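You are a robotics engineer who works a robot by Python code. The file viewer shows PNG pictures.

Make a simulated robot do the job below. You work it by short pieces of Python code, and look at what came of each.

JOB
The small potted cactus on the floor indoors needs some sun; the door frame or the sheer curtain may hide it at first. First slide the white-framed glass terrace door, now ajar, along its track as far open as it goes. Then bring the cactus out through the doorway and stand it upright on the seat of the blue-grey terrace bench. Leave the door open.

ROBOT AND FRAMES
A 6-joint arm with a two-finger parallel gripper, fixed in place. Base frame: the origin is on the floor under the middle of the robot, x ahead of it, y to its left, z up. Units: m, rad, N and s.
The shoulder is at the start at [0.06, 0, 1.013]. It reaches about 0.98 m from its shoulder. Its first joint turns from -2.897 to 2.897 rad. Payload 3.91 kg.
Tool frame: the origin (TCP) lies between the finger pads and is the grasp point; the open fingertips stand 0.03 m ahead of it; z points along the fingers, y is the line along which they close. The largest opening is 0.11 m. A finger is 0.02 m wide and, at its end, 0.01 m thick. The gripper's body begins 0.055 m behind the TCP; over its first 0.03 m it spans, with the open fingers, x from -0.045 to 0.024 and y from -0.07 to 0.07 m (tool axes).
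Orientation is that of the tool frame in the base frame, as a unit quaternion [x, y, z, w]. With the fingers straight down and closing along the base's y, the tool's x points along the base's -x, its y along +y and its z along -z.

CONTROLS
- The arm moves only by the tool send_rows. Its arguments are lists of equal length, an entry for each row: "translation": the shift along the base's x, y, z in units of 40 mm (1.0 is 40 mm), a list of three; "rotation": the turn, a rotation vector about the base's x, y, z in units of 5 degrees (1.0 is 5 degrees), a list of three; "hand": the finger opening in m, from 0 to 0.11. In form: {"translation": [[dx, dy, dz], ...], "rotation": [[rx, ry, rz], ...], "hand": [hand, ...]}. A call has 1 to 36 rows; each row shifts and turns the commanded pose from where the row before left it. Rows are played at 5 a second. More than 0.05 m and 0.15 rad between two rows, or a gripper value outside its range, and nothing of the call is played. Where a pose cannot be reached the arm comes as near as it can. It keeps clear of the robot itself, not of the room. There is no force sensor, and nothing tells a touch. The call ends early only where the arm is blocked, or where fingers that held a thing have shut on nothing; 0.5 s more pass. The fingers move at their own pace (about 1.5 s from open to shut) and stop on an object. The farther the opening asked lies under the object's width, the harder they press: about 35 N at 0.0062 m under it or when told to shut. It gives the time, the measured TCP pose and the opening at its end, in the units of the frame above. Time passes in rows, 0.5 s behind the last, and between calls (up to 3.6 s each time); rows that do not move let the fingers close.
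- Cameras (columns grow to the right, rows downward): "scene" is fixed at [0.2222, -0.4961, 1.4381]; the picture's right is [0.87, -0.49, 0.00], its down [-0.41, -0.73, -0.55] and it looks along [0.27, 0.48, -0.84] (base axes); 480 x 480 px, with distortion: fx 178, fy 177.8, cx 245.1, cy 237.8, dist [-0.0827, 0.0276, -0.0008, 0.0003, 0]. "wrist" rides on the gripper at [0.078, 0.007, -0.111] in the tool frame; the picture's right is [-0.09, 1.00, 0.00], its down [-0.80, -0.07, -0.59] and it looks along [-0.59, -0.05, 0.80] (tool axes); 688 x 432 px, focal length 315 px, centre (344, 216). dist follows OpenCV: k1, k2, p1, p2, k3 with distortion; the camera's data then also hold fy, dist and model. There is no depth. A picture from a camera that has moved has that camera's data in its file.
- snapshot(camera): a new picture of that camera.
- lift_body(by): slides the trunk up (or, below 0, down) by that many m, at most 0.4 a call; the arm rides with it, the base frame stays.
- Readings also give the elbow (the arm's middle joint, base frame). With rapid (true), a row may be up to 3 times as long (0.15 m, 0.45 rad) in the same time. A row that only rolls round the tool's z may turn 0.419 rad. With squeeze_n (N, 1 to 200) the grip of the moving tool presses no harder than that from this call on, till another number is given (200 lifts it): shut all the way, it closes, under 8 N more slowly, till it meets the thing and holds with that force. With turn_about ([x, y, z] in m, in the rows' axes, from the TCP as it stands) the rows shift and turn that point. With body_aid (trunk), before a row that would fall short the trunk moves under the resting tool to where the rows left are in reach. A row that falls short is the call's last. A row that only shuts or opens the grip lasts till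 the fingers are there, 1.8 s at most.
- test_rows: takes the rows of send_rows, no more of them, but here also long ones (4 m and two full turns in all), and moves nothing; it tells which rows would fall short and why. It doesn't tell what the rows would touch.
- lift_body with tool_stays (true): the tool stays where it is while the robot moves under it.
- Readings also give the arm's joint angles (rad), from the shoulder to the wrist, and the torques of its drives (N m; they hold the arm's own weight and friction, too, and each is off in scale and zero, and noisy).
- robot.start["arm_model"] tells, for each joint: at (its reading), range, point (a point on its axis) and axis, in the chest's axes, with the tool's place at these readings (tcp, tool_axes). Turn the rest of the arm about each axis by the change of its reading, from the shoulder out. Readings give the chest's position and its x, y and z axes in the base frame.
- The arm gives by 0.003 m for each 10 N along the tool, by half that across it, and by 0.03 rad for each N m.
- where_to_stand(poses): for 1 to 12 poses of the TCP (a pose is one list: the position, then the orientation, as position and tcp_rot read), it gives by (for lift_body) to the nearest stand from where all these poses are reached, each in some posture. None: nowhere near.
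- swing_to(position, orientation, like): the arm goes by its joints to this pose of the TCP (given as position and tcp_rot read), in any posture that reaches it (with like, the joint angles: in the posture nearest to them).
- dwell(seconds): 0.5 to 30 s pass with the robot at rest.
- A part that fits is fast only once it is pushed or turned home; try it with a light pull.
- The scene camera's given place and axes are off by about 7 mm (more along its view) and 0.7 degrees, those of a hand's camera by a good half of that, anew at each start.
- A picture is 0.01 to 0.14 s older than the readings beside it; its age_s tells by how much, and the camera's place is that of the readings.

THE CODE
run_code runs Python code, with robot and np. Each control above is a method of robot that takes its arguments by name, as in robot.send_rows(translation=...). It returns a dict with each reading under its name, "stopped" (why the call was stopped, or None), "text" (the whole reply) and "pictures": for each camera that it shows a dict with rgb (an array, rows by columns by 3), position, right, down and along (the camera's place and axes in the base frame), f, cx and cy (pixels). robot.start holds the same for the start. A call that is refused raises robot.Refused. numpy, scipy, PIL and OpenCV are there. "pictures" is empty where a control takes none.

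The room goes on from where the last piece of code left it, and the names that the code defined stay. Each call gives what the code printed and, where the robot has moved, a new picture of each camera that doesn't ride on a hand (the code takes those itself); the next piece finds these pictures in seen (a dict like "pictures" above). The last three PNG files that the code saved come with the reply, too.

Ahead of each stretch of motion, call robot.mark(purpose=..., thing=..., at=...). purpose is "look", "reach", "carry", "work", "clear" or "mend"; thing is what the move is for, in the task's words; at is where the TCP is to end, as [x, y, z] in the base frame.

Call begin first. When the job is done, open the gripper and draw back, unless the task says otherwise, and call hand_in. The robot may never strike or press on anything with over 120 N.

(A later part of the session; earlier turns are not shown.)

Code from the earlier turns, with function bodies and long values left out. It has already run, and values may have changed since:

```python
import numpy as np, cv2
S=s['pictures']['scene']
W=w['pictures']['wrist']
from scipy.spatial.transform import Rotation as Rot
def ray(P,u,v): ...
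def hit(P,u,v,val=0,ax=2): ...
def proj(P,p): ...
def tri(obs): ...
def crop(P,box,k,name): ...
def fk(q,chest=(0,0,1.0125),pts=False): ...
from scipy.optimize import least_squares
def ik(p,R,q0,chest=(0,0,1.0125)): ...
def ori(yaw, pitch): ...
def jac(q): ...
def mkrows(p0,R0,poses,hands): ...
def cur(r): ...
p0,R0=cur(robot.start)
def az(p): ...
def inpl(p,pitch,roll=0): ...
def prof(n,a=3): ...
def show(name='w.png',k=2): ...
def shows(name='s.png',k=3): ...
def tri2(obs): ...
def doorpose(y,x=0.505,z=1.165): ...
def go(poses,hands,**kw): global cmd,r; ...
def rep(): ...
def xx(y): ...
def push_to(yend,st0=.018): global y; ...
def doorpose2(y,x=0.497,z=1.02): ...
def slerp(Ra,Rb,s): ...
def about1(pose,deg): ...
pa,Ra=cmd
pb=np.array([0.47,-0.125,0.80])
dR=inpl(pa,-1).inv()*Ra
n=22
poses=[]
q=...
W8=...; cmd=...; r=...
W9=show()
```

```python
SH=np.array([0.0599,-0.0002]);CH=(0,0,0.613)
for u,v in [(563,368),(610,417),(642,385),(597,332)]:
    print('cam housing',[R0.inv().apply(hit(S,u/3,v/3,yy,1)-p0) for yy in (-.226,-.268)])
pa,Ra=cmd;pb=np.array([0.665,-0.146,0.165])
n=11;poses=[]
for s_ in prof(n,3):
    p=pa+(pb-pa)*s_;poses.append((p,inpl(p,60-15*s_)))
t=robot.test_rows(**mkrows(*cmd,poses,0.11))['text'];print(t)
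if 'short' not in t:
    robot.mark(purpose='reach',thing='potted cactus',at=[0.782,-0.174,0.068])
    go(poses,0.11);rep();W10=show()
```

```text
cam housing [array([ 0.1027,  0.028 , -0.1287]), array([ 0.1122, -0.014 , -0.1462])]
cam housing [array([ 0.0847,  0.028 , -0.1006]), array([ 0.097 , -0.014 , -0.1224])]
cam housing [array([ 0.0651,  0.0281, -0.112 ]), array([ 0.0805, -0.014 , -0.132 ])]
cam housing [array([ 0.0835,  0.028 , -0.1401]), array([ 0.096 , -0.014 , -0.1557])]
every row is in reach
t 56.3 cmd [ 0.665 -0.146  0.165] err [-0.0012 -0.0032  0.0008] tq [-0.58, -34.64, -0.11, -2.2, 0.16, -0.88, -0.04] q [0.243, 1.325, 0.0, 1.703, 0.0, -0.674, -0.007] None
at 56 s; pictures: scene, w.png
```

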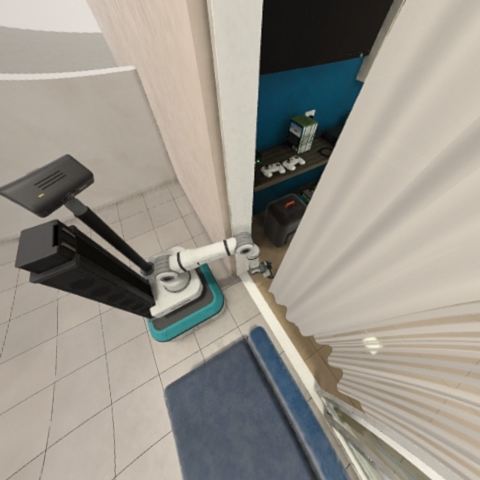

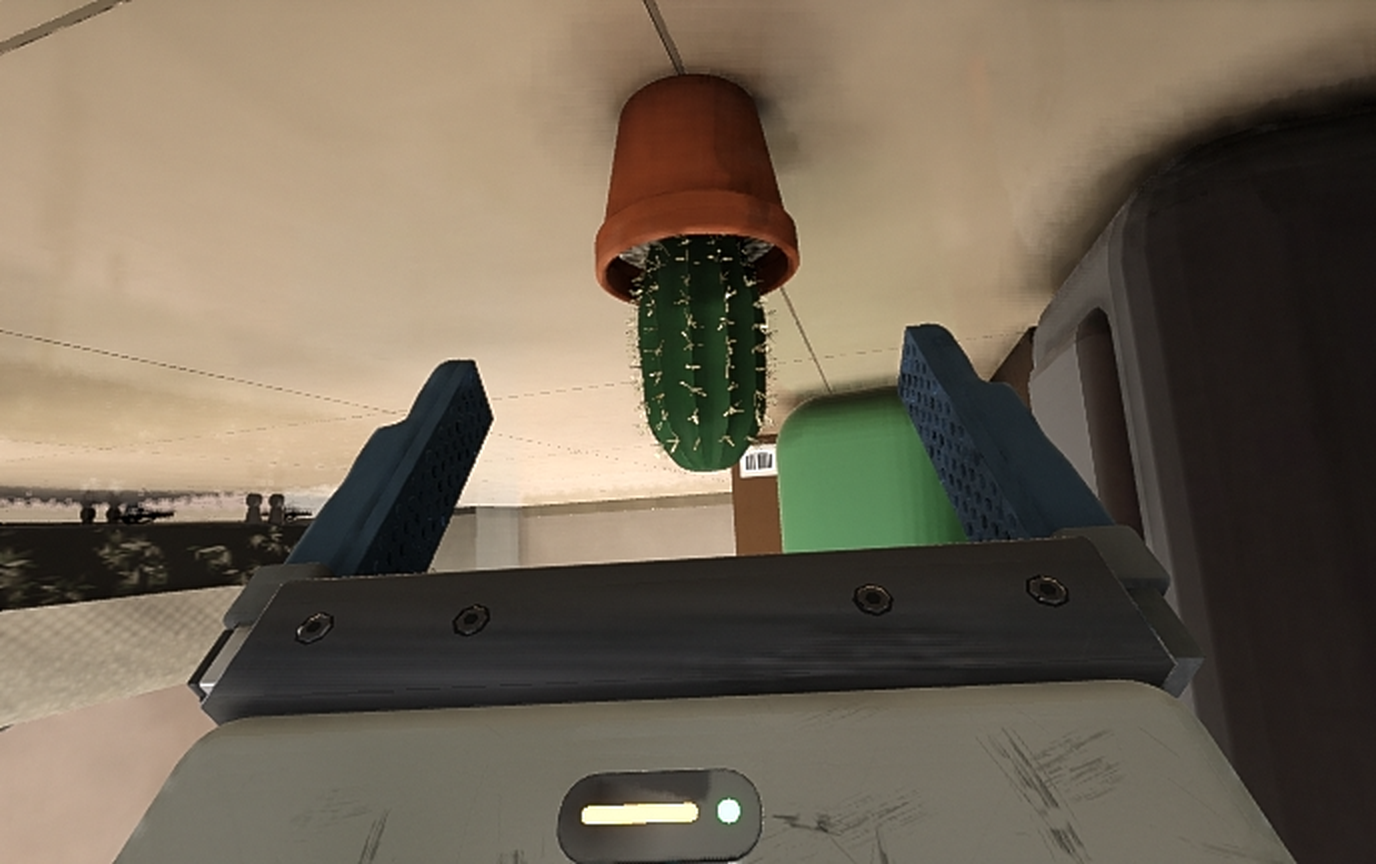

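```python
p,R=cur(r)
print([2*proj(W10,p+R.apply(c)) for c in ([.01,-.055,.03],[-.01,-.055,.03],[.01,.055,.03],[-.01,.055,.03])])
for (u,v),yy in [((472,361),-.055),((493,417),-.055),((905,326),.055),((898,390),.055)]:
    o,d=ray(W10,u/2,v/2);o=R.inv().apply(o-p);d=R.inv().apply(d);print(o+d*(yy-o[1])/d[1])
rim=[(W10,u/2,v/2) for u,v in [(597,274),(605,291),(630,303),(799,258),(790,280),(770,293),(695,228),(640,238),(755,231)]]+[(W9,335+u/10,60+v/10) for u,v in [(168,575),(195,655),(245,705),(667,530),(640,615),(420,385),(280,430),(560,415)]]
base=[(W10,u/2,v/2) for u,v in [(688,73),(650,81),(625,102),(725,78),(750,94)]]+[(W9,335+u/10,60+v/10) for u,v in [(400,120),(300,152),(245,205),(480,132),(535,180)]]
band=[(W10,u/2,v/2) for u,v in [(692,189),(640,200),(750,194),(597,238),(796,226)]]
def res(x):
    cx,cy,zr,rr,z0,rb,zb=x
    f=lambda obs,z,r_:[np.linalg.norm(hit(P,u-.5,v-.5,z)[:2]-[cx,cy])-r_ for P,u,v in obs]
    return f(rim,zr,rr)+f(base,z0,rb)+f(band,zb,rr)
s_=least_squares(res,[.79,-.177,.07,.044,0,.033,.055]);print(s_.x,np.abs(s_.fun).max())
print('top',tri([(W9,759/2,318/2),(W10,706/2,471/2)]))
```

```text
[array([468.3584, 336.1732]), array([490.1066, 401.8664]), array([910.5596, 300.5952]), array([901.2966, 371.1541])]
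[ 0.0043 -0.055   0.0274]
[-0.0141 -0.055   0.0287]
[0.0023 0.055  0.0316]
[-0.0163  0.055   0.0306]
[ 0.7828 -0.1768  0.0814  0.0433  0.0094  0.0311  0.0664] 0.001666394895939182
top (array([ 0.7866, -0.1791,  0.166 ]), [np.float64(0.00041416342487006816), np.float64(0.00041416342486997904)])
at 56 s; pictures: none, as the robot has not moved
```

```python
C=np.array([0.783,-0.1765]);u_=(C-SH)/np.linalg.norm(C-SH)
G=np.r_[C-0.009*u_,0.070]
pa=cmd[0];mid=np.r_[C-0.075*u_,0.09]
n=11;poses=[]
for s_ in prof(n,4):
    p=(1-s_)**2*pa+2*s_*(1-s_)*mid+s_**2*G;poses.append((p,inpl(p,26+19*max(0,1-s_*1.25))))
t=robot.test_rows(**mkrows(*cmd,poses,0.11))['text'];print(t)
if 'short' not in t:
    robot.mark(purpose='reach',thing='potted cactus',at=G.tolist())
    go(poses,0.11);rep();W11=show()
```

```text
every row is in reach
t 58.9 cmd [ 0.7743 -0.1744  0.07  ] err [-0.0019 -0.0032  0.0023] tq [0.47, -36.77, -0.4, -3.48, 0.11, -1.24, -0.05] q [0.246, 1.773, 0.0, 1.011, -0.005, -0.756, -0.005] None
at 59 s; pictures: scene, w.png
```

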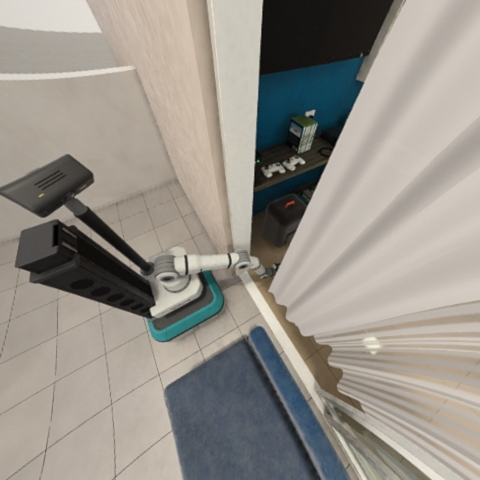

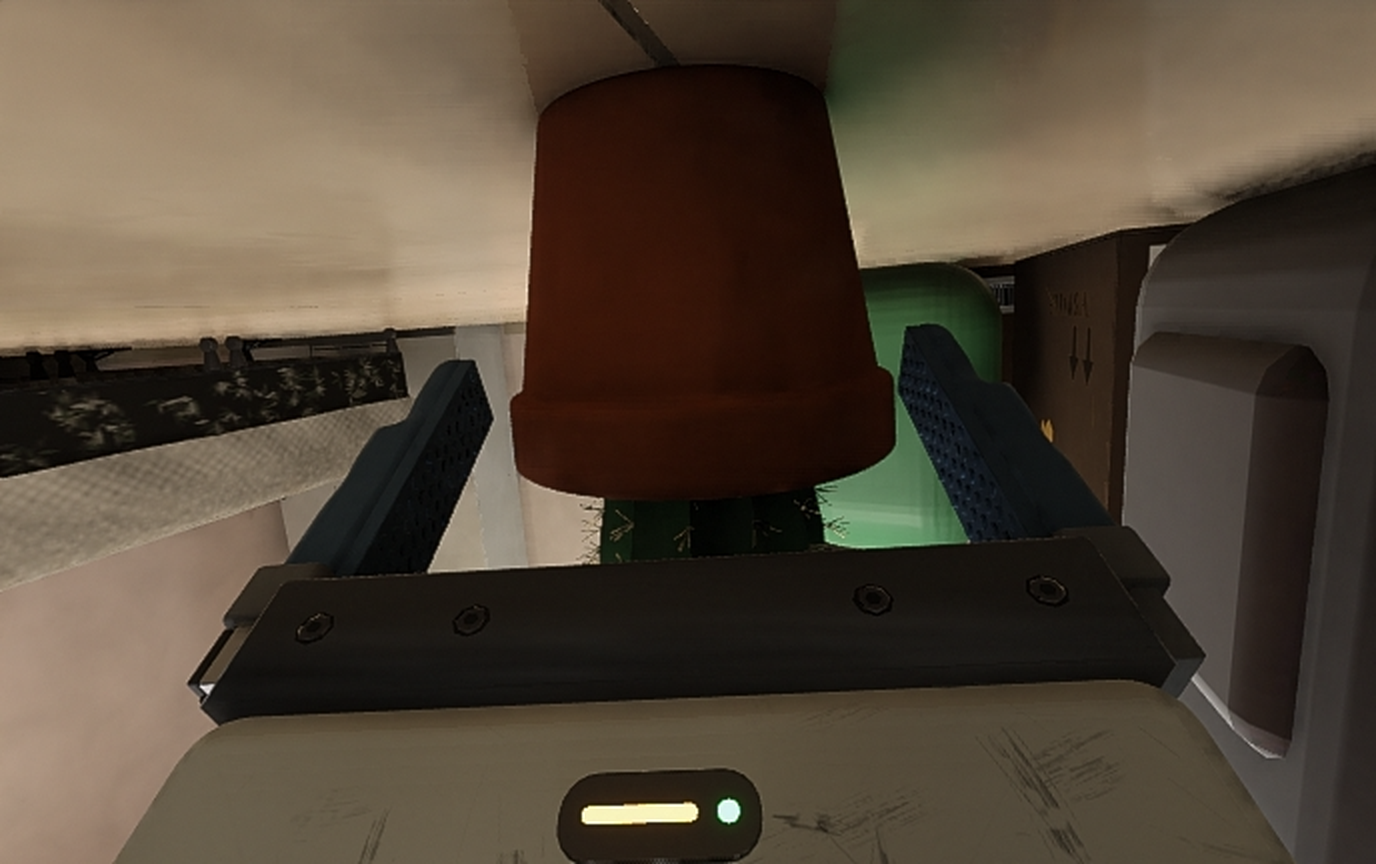

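```python
from scipy.interpolate import CubicSpline,PchipInterpolator
def cyl(r_,a,z): return np.array([SH[0]+r_*np.cos(np.radians(a)),SH[1]+r_*np.sin(np.radians(a)),z])
rG=np.linalg.norm(G[:2]-SH);aG=az(G)
K=np.array([[rG,aG,.07],[rG-.012,aG,.13],[.65,aG,.27],[.54,-15,.46],[.48,-22,.64],[.445,-42,.76],[.44,-64,.775],[.49,-85,.72],[.585,-93,.62]])
P_=np.array([cyl(*k) for k in K]);d=np.r_[0,np.cumsum(np.linalg.norm(np.diff(P_,axis=0),axis=1))]
sp=PchipInterpolator(d,K);print(d[-1])
carry=[(cyl(*sp(s_*d[-1])),inpl(cyl(*sp(s_*d[-1])),26)) for s_ in prof(44,5)]
q=np.array(r['joint angles'])
for p,R in carry[::3]: q,e=ik(p,R,q,CH);print(p,q,round(e,4))
print(robot.test_rows(**mkrows(*cmd,carry[1::2],0.))['text'])
go([cmd],0.0,squeeze_n=35);rep();print(r['gripper_width']);W12=show();grasp=cur(r)
```

```text
1.3535614041289492
[ 0.7734 -0.1742  0.0768] [ 0.2394  1.762   0.      1.023  -0.0004 -0.7604  0.0003] 0.0
[ 0.7609 -0.1711  0.1361] [ 0.2394  1.5809  0.      1.2835 -0.0003 -0.8398  0.0003] 0.0
[ 0.7164 -0.1603  0.2265] [ 0.2394  1.3197  0.      1.6664 -0.0003 -0.9615  0.0002] 0.0
[ 0.6656 -0.1488  0.3147] [ 0.241   1.076   0.      1.9797 -0.0004 -1.0311  0.0002] 0.0
[ 0.6117 -0.1417  0.4017] [ 0.2514  0.8229  0.      2.241  -0.0004 -1.0393  0.0002] 0.0
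[ 0.5681 -0.1415  0.4917] [ 0.2717  0.5357  0.      2.4173 -0.0005 -0.9284  0.0003] 0.0
[ 0.5287 -0.1611  0.588 ] [ 0.331   0.2087  0.      2.4937 -0.0007 -0.6779  0.0005] 0.0
[ 0.4891 -0.1956  0.668 ] [ 0.4277 -0.049   0.      2.4832 -0.0012 -0.4097  0.0011] 0.0
[ 0.4315 -0.257   0.7372] [ 0.6052 -0.2334  0.      2.4236 -0.0031 -0.1657  0.003 ] 0.0
[ 0.3648 -0.3219  0.7653] [ 0.8126 -0.296   0.      2.3886 -0.0072 -0.0681  0.0071] 0.0
[ 0.2791 -0.3819  0.7744] [ 1.05   -0.3153  0.      2.3765 -0.0113 -0.0367  0.0113] 0.0
[ 0.1914 -0.4307  0.7638] [ 1.2745 -0.2747  0.      2.3766 -0.0037 -0.0773  0.0038] 0.0
[ 0.11   -0.4829  0.7251] [ 1.4676 -0.1252  0.      2.3649 -0.0007 -0.2152  0.0008] 0.0
[ 0.0553 -0.537   0.6703] [ 1.5794  0.0944  0.      2.3068 -0.0002 -0.3767  0.0003] 0.0
[ 0.0312 -0.5794  0.6253] [ 1.6204  0.2711  0.      2.2267 -0.0001 -0.4733  0.0003] 0.0
every row is in reach
t 60.1 cmd [ 0.7743 -0.1744  0.07  ] err [-0.0018 -0.003   0.002 ] tq [0.72, -34.95, -0.12, -3.61, 0.09, -0.94, -0.06] q [0.246, 1.775, 0.0, 1.007, -0.009, -0.757, 0.003] None
0.0893
at 60 s; pictures: scene, w.png
```

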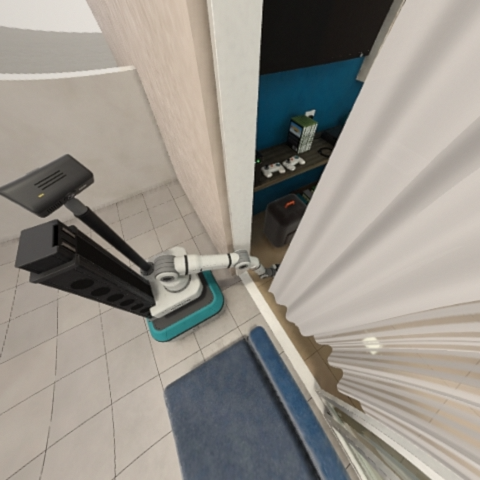

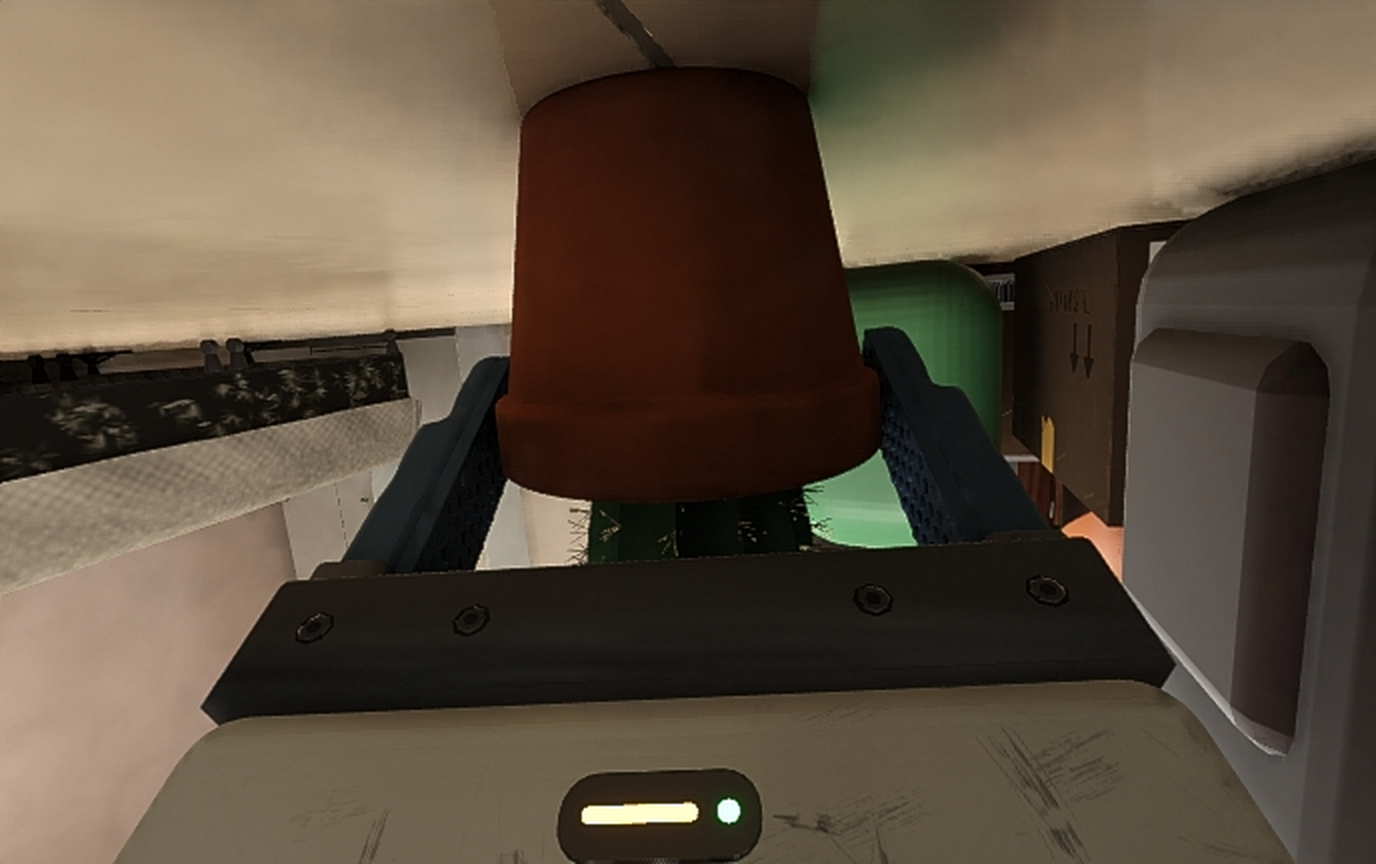

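```python
robot.mark(purpose='carry',thing='potted cactus',at=[0.03,-0.61,0.45])
ps=[(cyl(rG-dr,aG,z),cmd[1]) for dr,z in [(0,.08),(.002,.098),(.007,.122),(.015,.145)]]
go(ps,0.0);rep();print(r['gripper_width']);W13=show()
```

```text
t 61.5 cmd [ 0.7597 -0.1708  0.145 ] err [-0.0019 -0.0024  0.0019] tq [0.58, -40.02, 0.08, -4.22, 0.02, -2.09, -0.06] q [0.243, 1.546, 0.0, 1.33, -0.005, -0.852, 0.002] None
0.0893
at 62 s; pictures: scene, w.png
```

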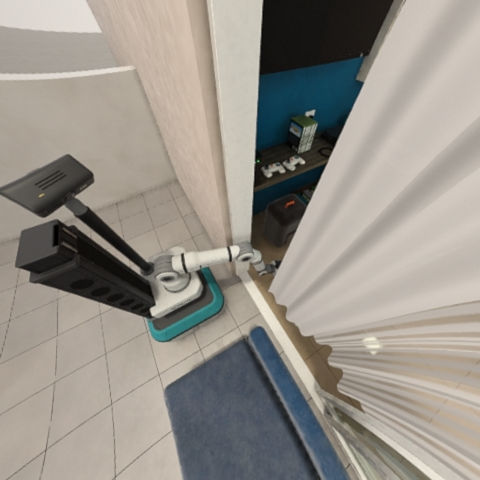

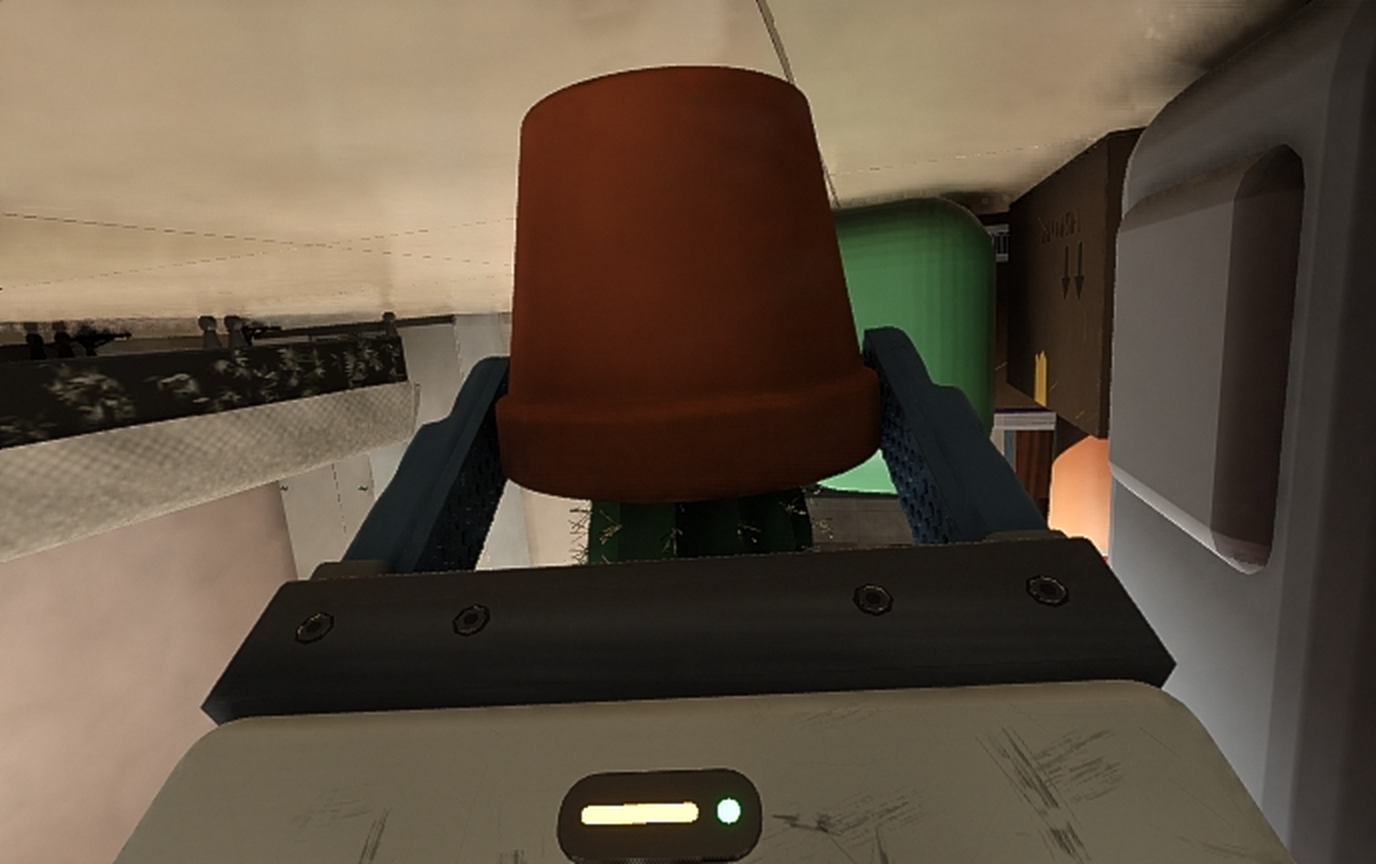

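```python
K=np.array([[rG-.015,aG,.145],[.65,aG,.27],[.54,-15,.46],[.48,-22,.63],[.442,-42,.73],[.436,-64,.745],[.485,-85,.705],[.585,-93,.62]])
P_=np.array([cyl(*k) for k in K]);d=np.r_[0,np.cumsum(np.linalg.norm(np.diff(P_,axis=0),axis=1))]
sp=PchipInterpolator(d,K)
carry=[(cyl(*sp(s_*d[-1])),inpl(cyl(*sp(s_*d[-1])),26)) for s_ in prof(36,5)]
t=robot.test_rows(**mkrows(*cmd,carry,0.))['text'];print(t)
if 'short' not in t:
    go(carry,0.0);rep();print(r['gripper_width']);W14=show();S14=shows()
```

```text
every row is in reach
t 69.1 cmd [ 0.0293 -0.5844  0.62  ] err [-0.0025 -0.0024  0.0012] tq [1.01, -24.76, 0.04, -6.22, -0.11, -2.06, 0.08] q [1.628, 0.293, 0.0, 2.206, -0.009, -0.476, 0.007] None
0.0893
at 69 s; pictures: scene, w.png, s.png
```

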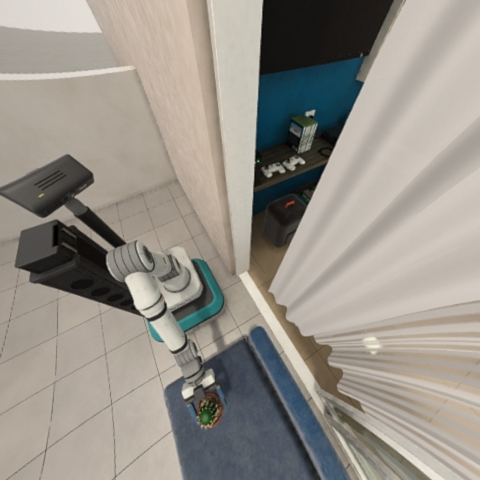

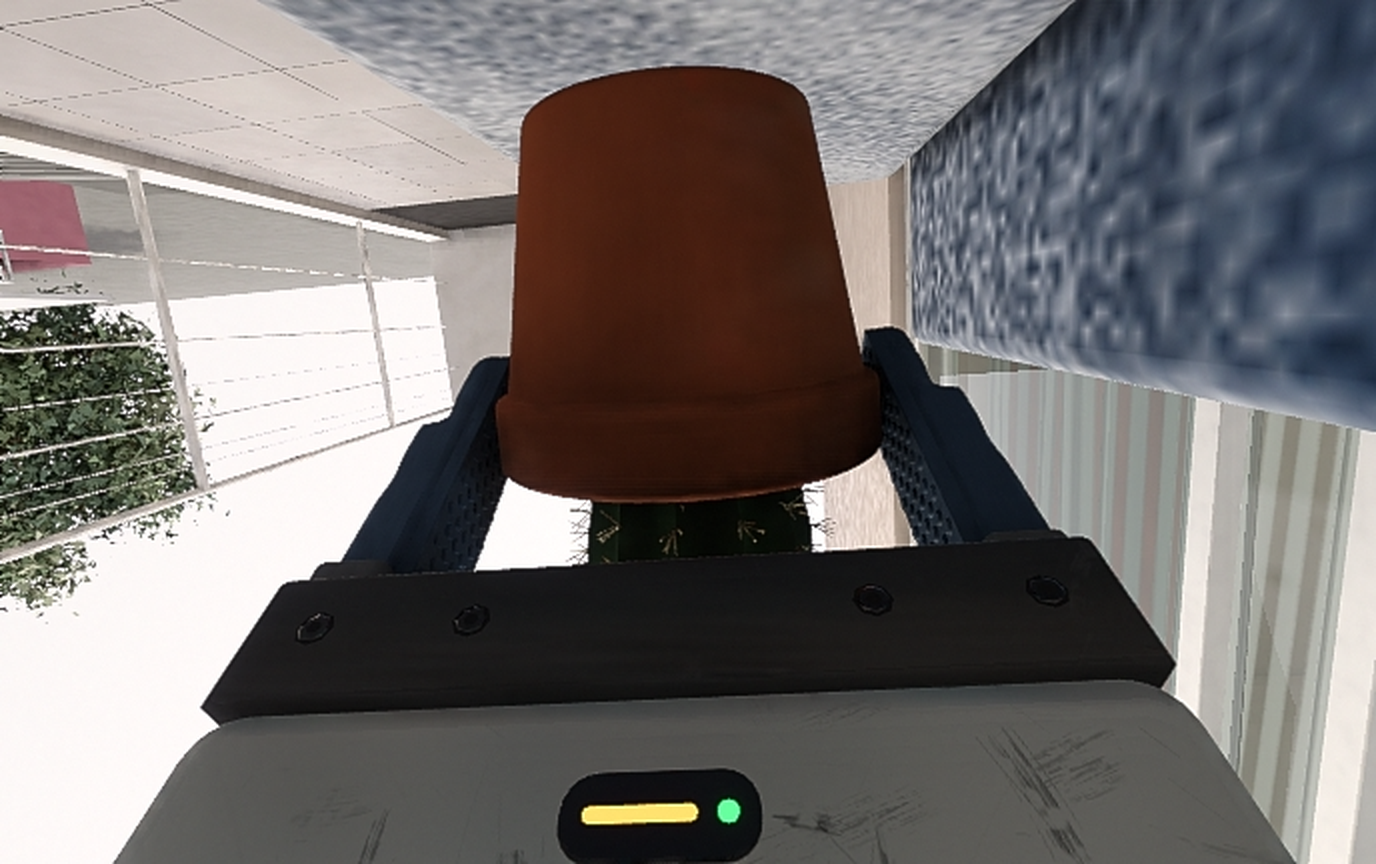

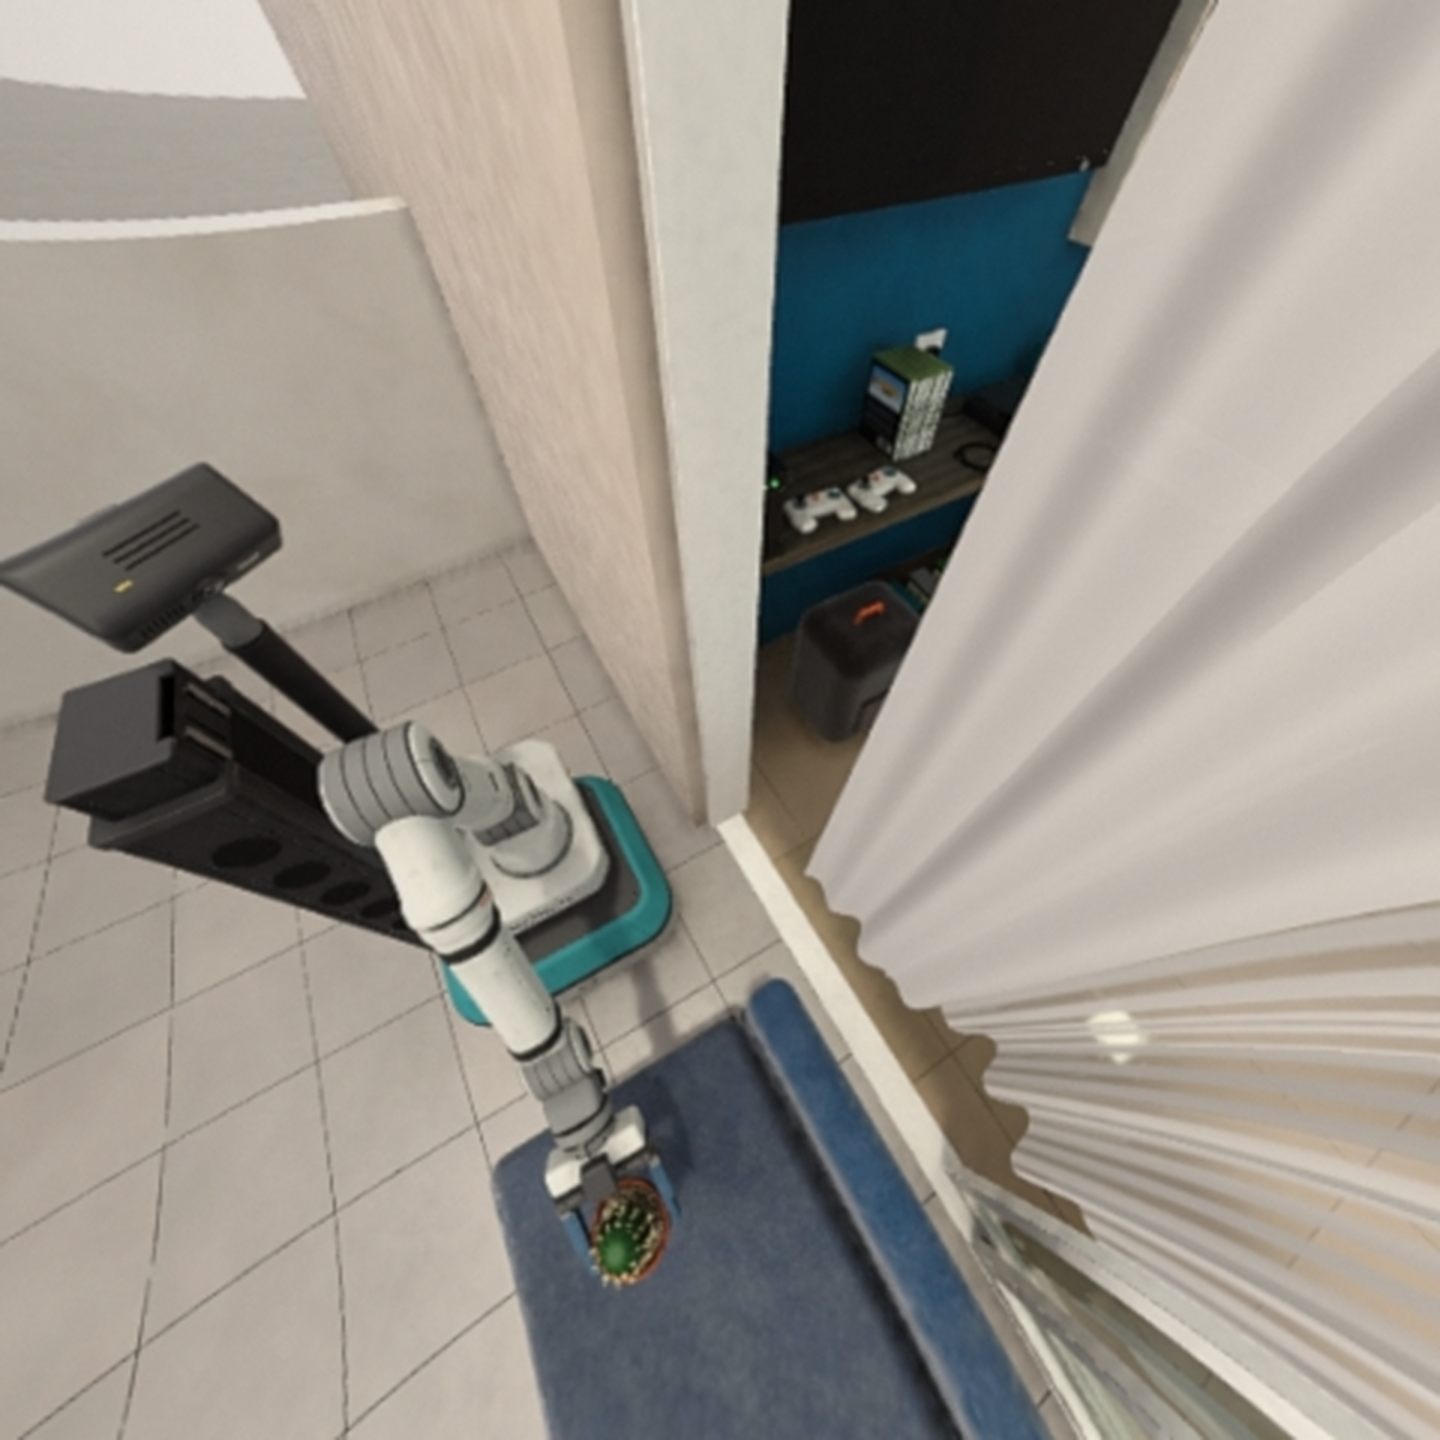

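```python
for z in (.36,.39,.42,.45):
    print(z,'front W',hit(W14,262/2,0,z)[:2],hit(W14,400/2,88/2,z)[:2],hit(W14,510/2,157/2,z)[:2],'S',hit(S,497/3,1200/3,z)[:2],hit(S,550/3,1438/3,z)[:2],'back W',hit(W14,1075/2,0,z)[:2],hit(W14,915/2,150/2,z)[:2])
p,R=cur(r)
print(3*proj(S14,p+[0,-.01,.005]),3*proj(S14,p+[0,-.01,.09]))
print('door edge',hit(W14,1368/2,440/2,.487,0),hit(W14,1355/2,440/2,.487,0),hit(W14,1222/2,420/2,.454,0))
```

```text
0.36 front W [-0.2839 -0.9137] [-0.2841 -1.0928] [-0.2821 -1.3789] S [-0.2071 -0.4935] [-0.2042 -0.7529] back W [ 0.3368 -1.0862] [ 0.3342 -1.608 ]
0.39 front W [-0.2432 -0.856 ] [-0.2434 -1.0126] [-0.2417 -1.2628] S [-0.1952 -0.4935] [-0.1923 -0.7457] back W [ 0.2996 -1.0068] [ 0.2973 -1.4632]
0.42 front W [-0.2025 -0.7983] [-0.2027 -0.9324] [-0.2012 -1.1467] S [-0.1832 -0.4936] [-0.1805 -0.7386] back W [ 0.2625 -0.9275] [ 0.2605 -1.3184]
0.45 front W [-0.1619 -0.7405] [-0.162  -0.8522] [-0.1607 -1.0306] S [-0.1713 -0.4937] [-0.1686 -0.7314] back W [ 0.2253 -0.8481] [ 0.2237 -1.1736]
[ 631.3251 1231.5278] [ 617.0452 1256.8338]
door edge [ 0.487  -0.9509  0.7294] [ 0.487  -0.9608  0.7315] [ 0.454  -1.0481  0.7294]
at 69 s; pictures: none, as the robot has not moved
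```

```python
robot.mark(purpose='carry',thing='potted cactus',at=cyl(.61,-93,.51).tolist())
ps=[(cyl(a,-93,z),cmd[1]) for a,z in [(.590,.61),(.599,.59),(.606,.567),(.609,.547),(.61,.535)]]
go(ps,0.0);rep();W15=show();S15=robot.snapshot(camera='scene')['pictures']['scene']
def planewarp(P,z,xs,ys):
    X,Y=np.meshgrid(xs,ys);Q=np.stack([X,Y,np.full_like(X,z)],-1)-P['position']
    c=Q@np.array(P['along']);u=P['cx']-.5+P['f']*(Q@np.array(P['right']))/c;v=P['cy']-.5+P['f']*(Q@np.array(P['down']))/c
    ok=(v>1)&(u>0)&(u<687)&~((u>250)&(u<425)&(v>29))
    return cv2.remap(P['rgb'].astype(np.float32).mean(2),u.astype(np.float32),v.astype(np.float32),cv2.INTER_LINEAR),ok
def sweep(Pa,Pb,xs,ys,zs):
    for z in zs:
        a,oa=planewarp(Pa,z,xs,ys);b,ob=planewarp(Pb,z,xs,ys);m=cv2.erode((oa&ob).astype(np.uint8),np.ones((9,9)))>0
        hp=lambda i:cv2.GaussianBlur(i,(0,0),1)-cv2.GaussianBlur(i,(0,0),3)
        if m.sum()>50: print(round(z,3),m.sum(),round(np.corrcoef(hp(a)[m],hp(b)[m])[0,1],2))
sweep(W14,W15,np.arange(-.13,.2,.002),np.arange(-1.0,-.74,.002),np.arange(.425,.462,.002))
```

```text
t 70.6 cmd [ 0.028  -0.6094  0.535 ] err [-0.0017 -0.0045  0.0009] tq [1.05, -28.45, -0.82, -5.2, -0.09, -2.17, 0.06] q [1.628, 0.524, 0.0, 2.162, -0.005, -0.661, 0.003] None
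0.425 2104 -0.07
0.427 2228 0.03
0.429 2348 0.04
0.431 2474 0.01
0.433 2605 -0.05
0.435 2734 0.04
0.437 2866 0.06
0.439 3003 -0.14
0.441 3142 -0.23
0.443 3280 0.56
0.445 3426 0.48
0.447 3569 -0.25
0.449 3716 0.05
0.451 3868 -0.01
0.453 4020 -0.04
0.455 4171 0.06
0.457 4355 0.07
0.459 4529 0.03
0.461 4677 -0.09
at 71 s; pictures: scene, w.png
```

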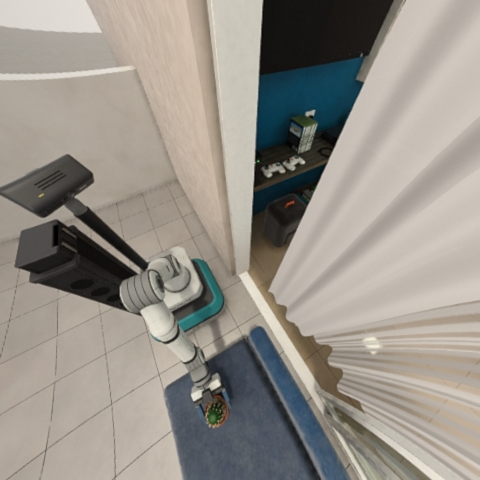

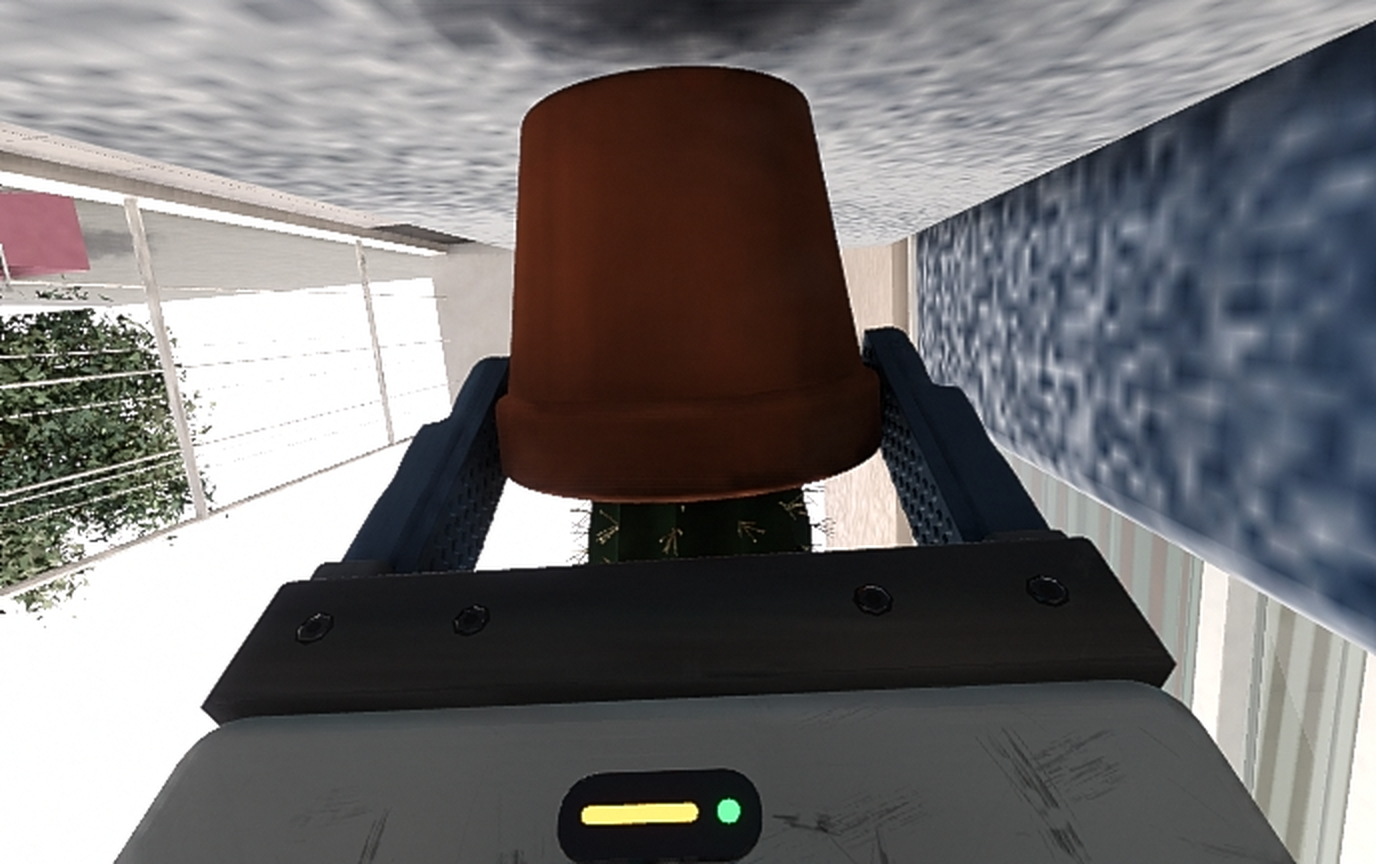

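```python
p,R=cur(r);b=hit(W15,690/2-.5,67/2-.5,p[1]-0.010+0.032,1);print('pot base',b,'gap',b[2]-.444)
ps=[(cyl(.61,-93,z),cmd[1]) for z in (.527,.519,.513,.5095,.5075)]
go(ps,0.0);rep();z=.5075
while r['joint torques'][5]<-1.4 and z>.499:
    z-=.002;go([(cyl(.61,-93,z),cmd[1])],0.0);rep()
W16=show()
```

```text
pot base [ 0.0331 -0.5919  0.4724] gap 0.028397822129927863
t 72.0 cmd [ 0.028  -0.6094  0.5075] err [-0.0019 -0.0026  0.0025] tq [2.76, -24.96, -0.03, -3.13, 0.38, -0.72, 0.07] q [1.628, 0.585, 0.0, 2.166, -0.009, -0.731, 0.003] None
at 72 s; pictures: scene, w.png
```

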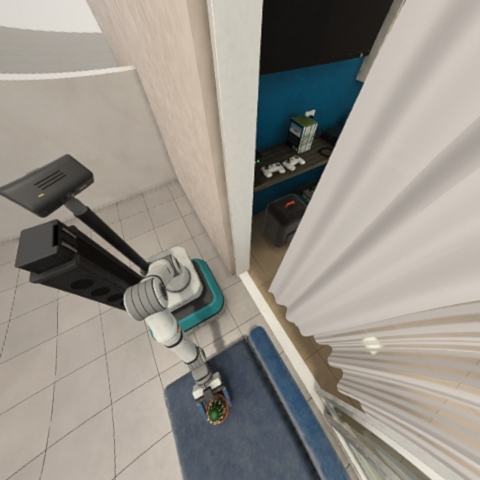

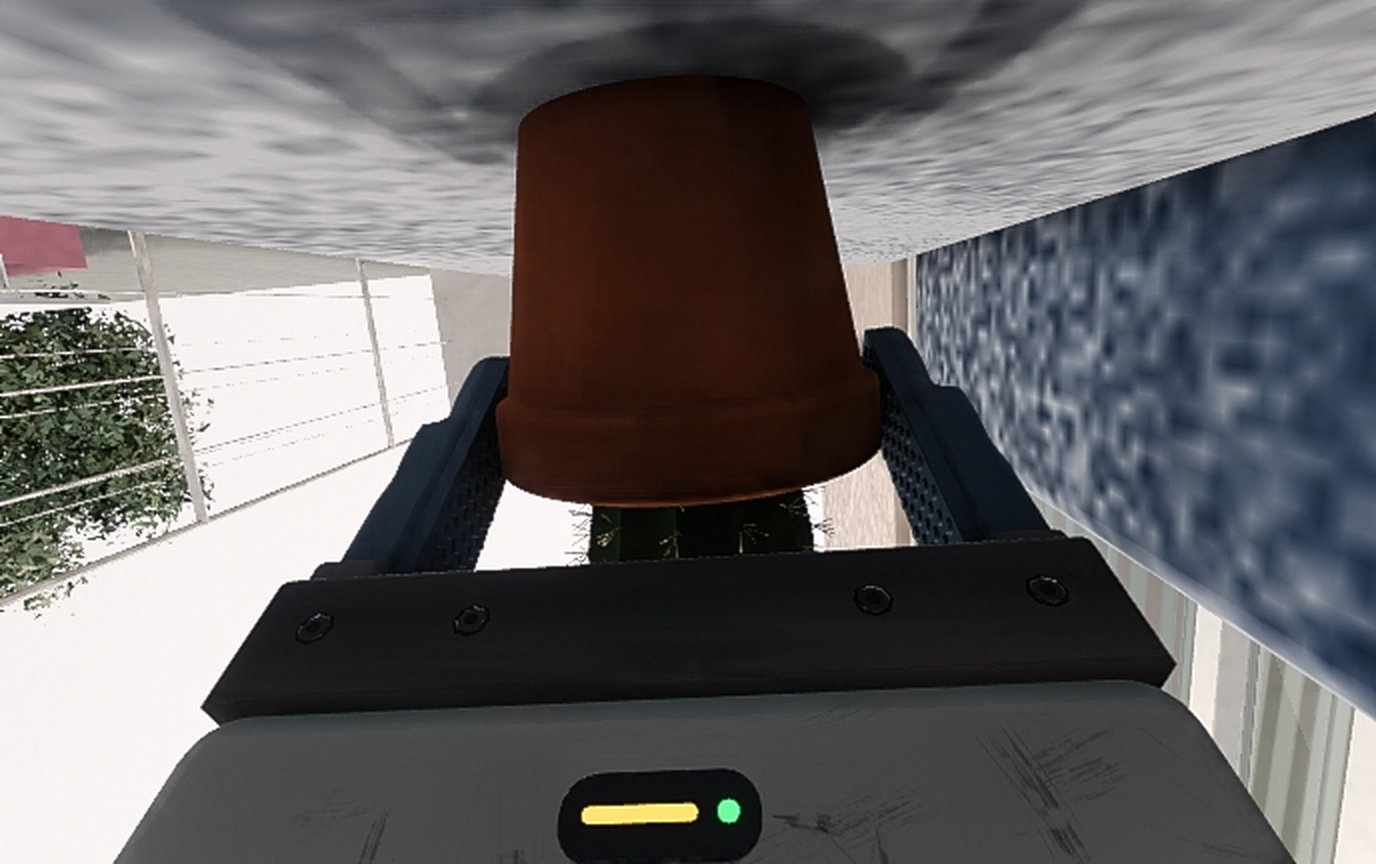

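```python
ps=[(cyl(a,-93,z),cmd[1]) for a,z in [(.60,.512),(.58,.522),(.552,.538),(.525,.562),(.505,.592),(.493,.618),(.488,.632)]]
t=robot.test_rows(**mkrows(*cmd,ps,0.11))['text'];print(t)
robot.mark(purpose='clear',thing='potted cactus',at=ps[-1][0].tolist())
go([cmd],0.11);print(r['gripper_width'])
if r['gripper_width']>.105 and 'short' not in t: go(ps,0.11)
rep();W17=show();S17=shows()
```

```text
every row is in reach
0.1097
t 74.5 cmd [ 0.0344 -0.4875  0.632 ] err [-0.0032 -0.0025  0.001 ] tq [0.85, -13.19, -0.03, -4.8, -0.06, -1.26, 0.04] q [1.635, 0.079, 0.0, 2.478, -0.023, -0.539, 0.012] None
at 75 s; pictures: scene, w.png, s.png
```

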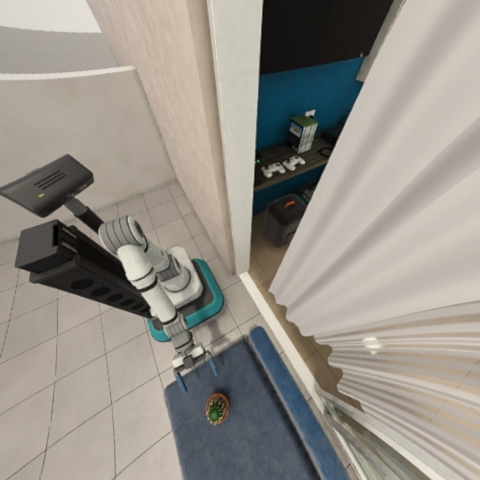

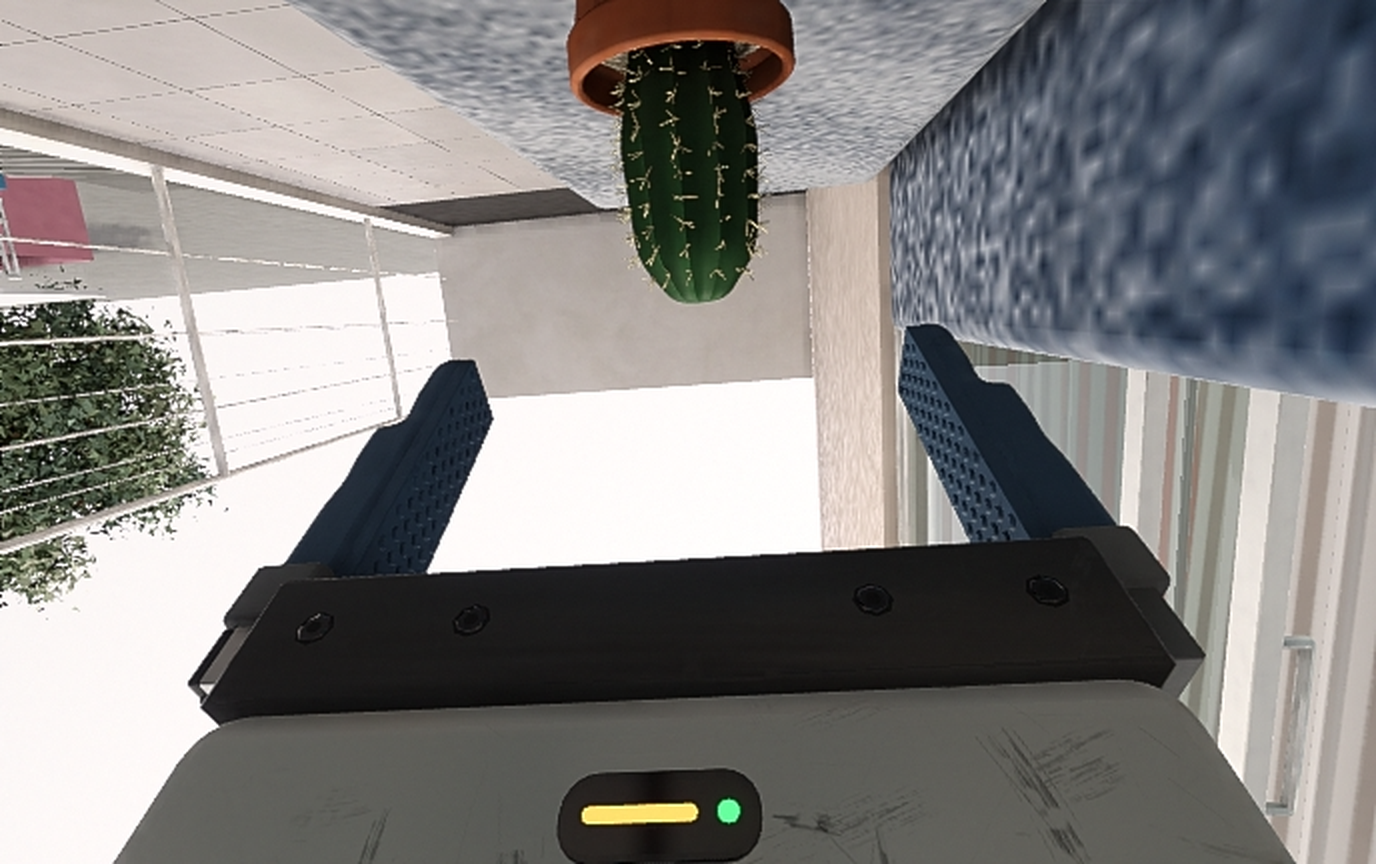

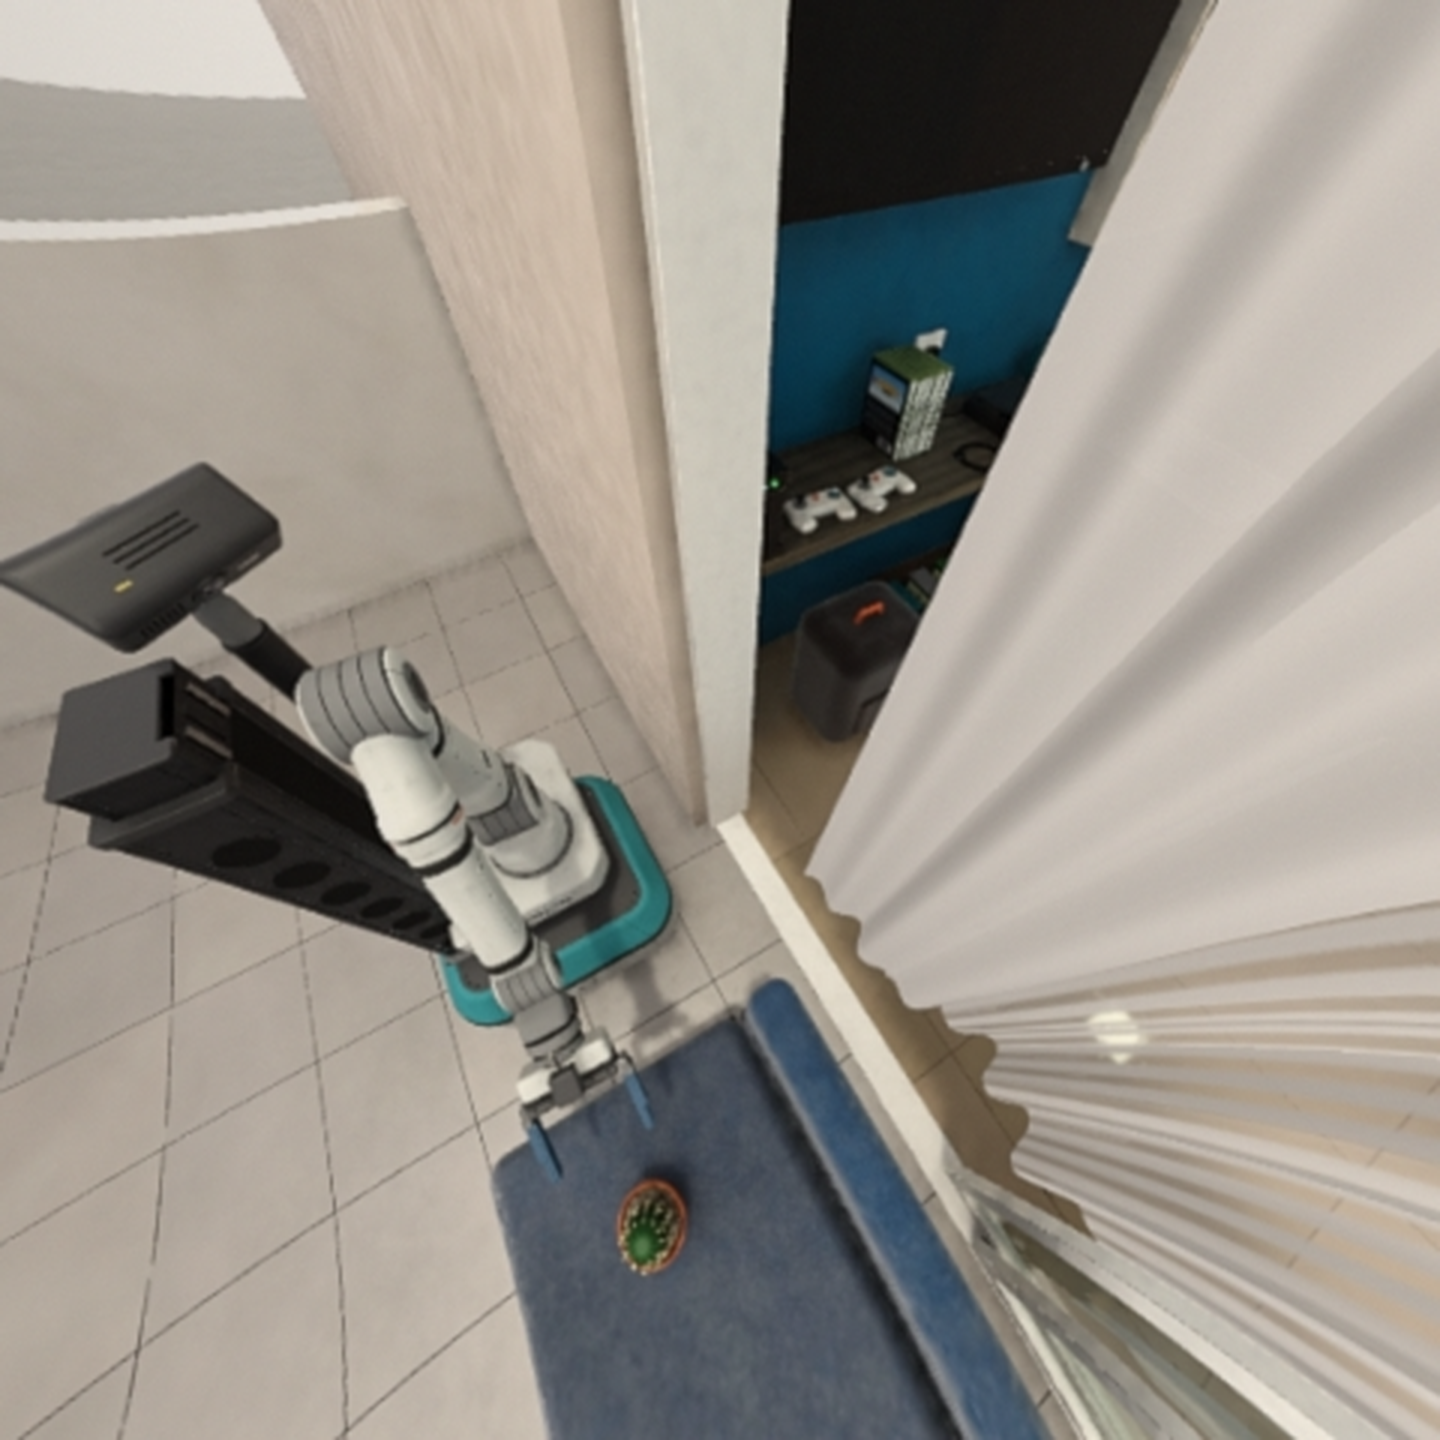

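Request:
hand_in()

```text
Handed in.
```

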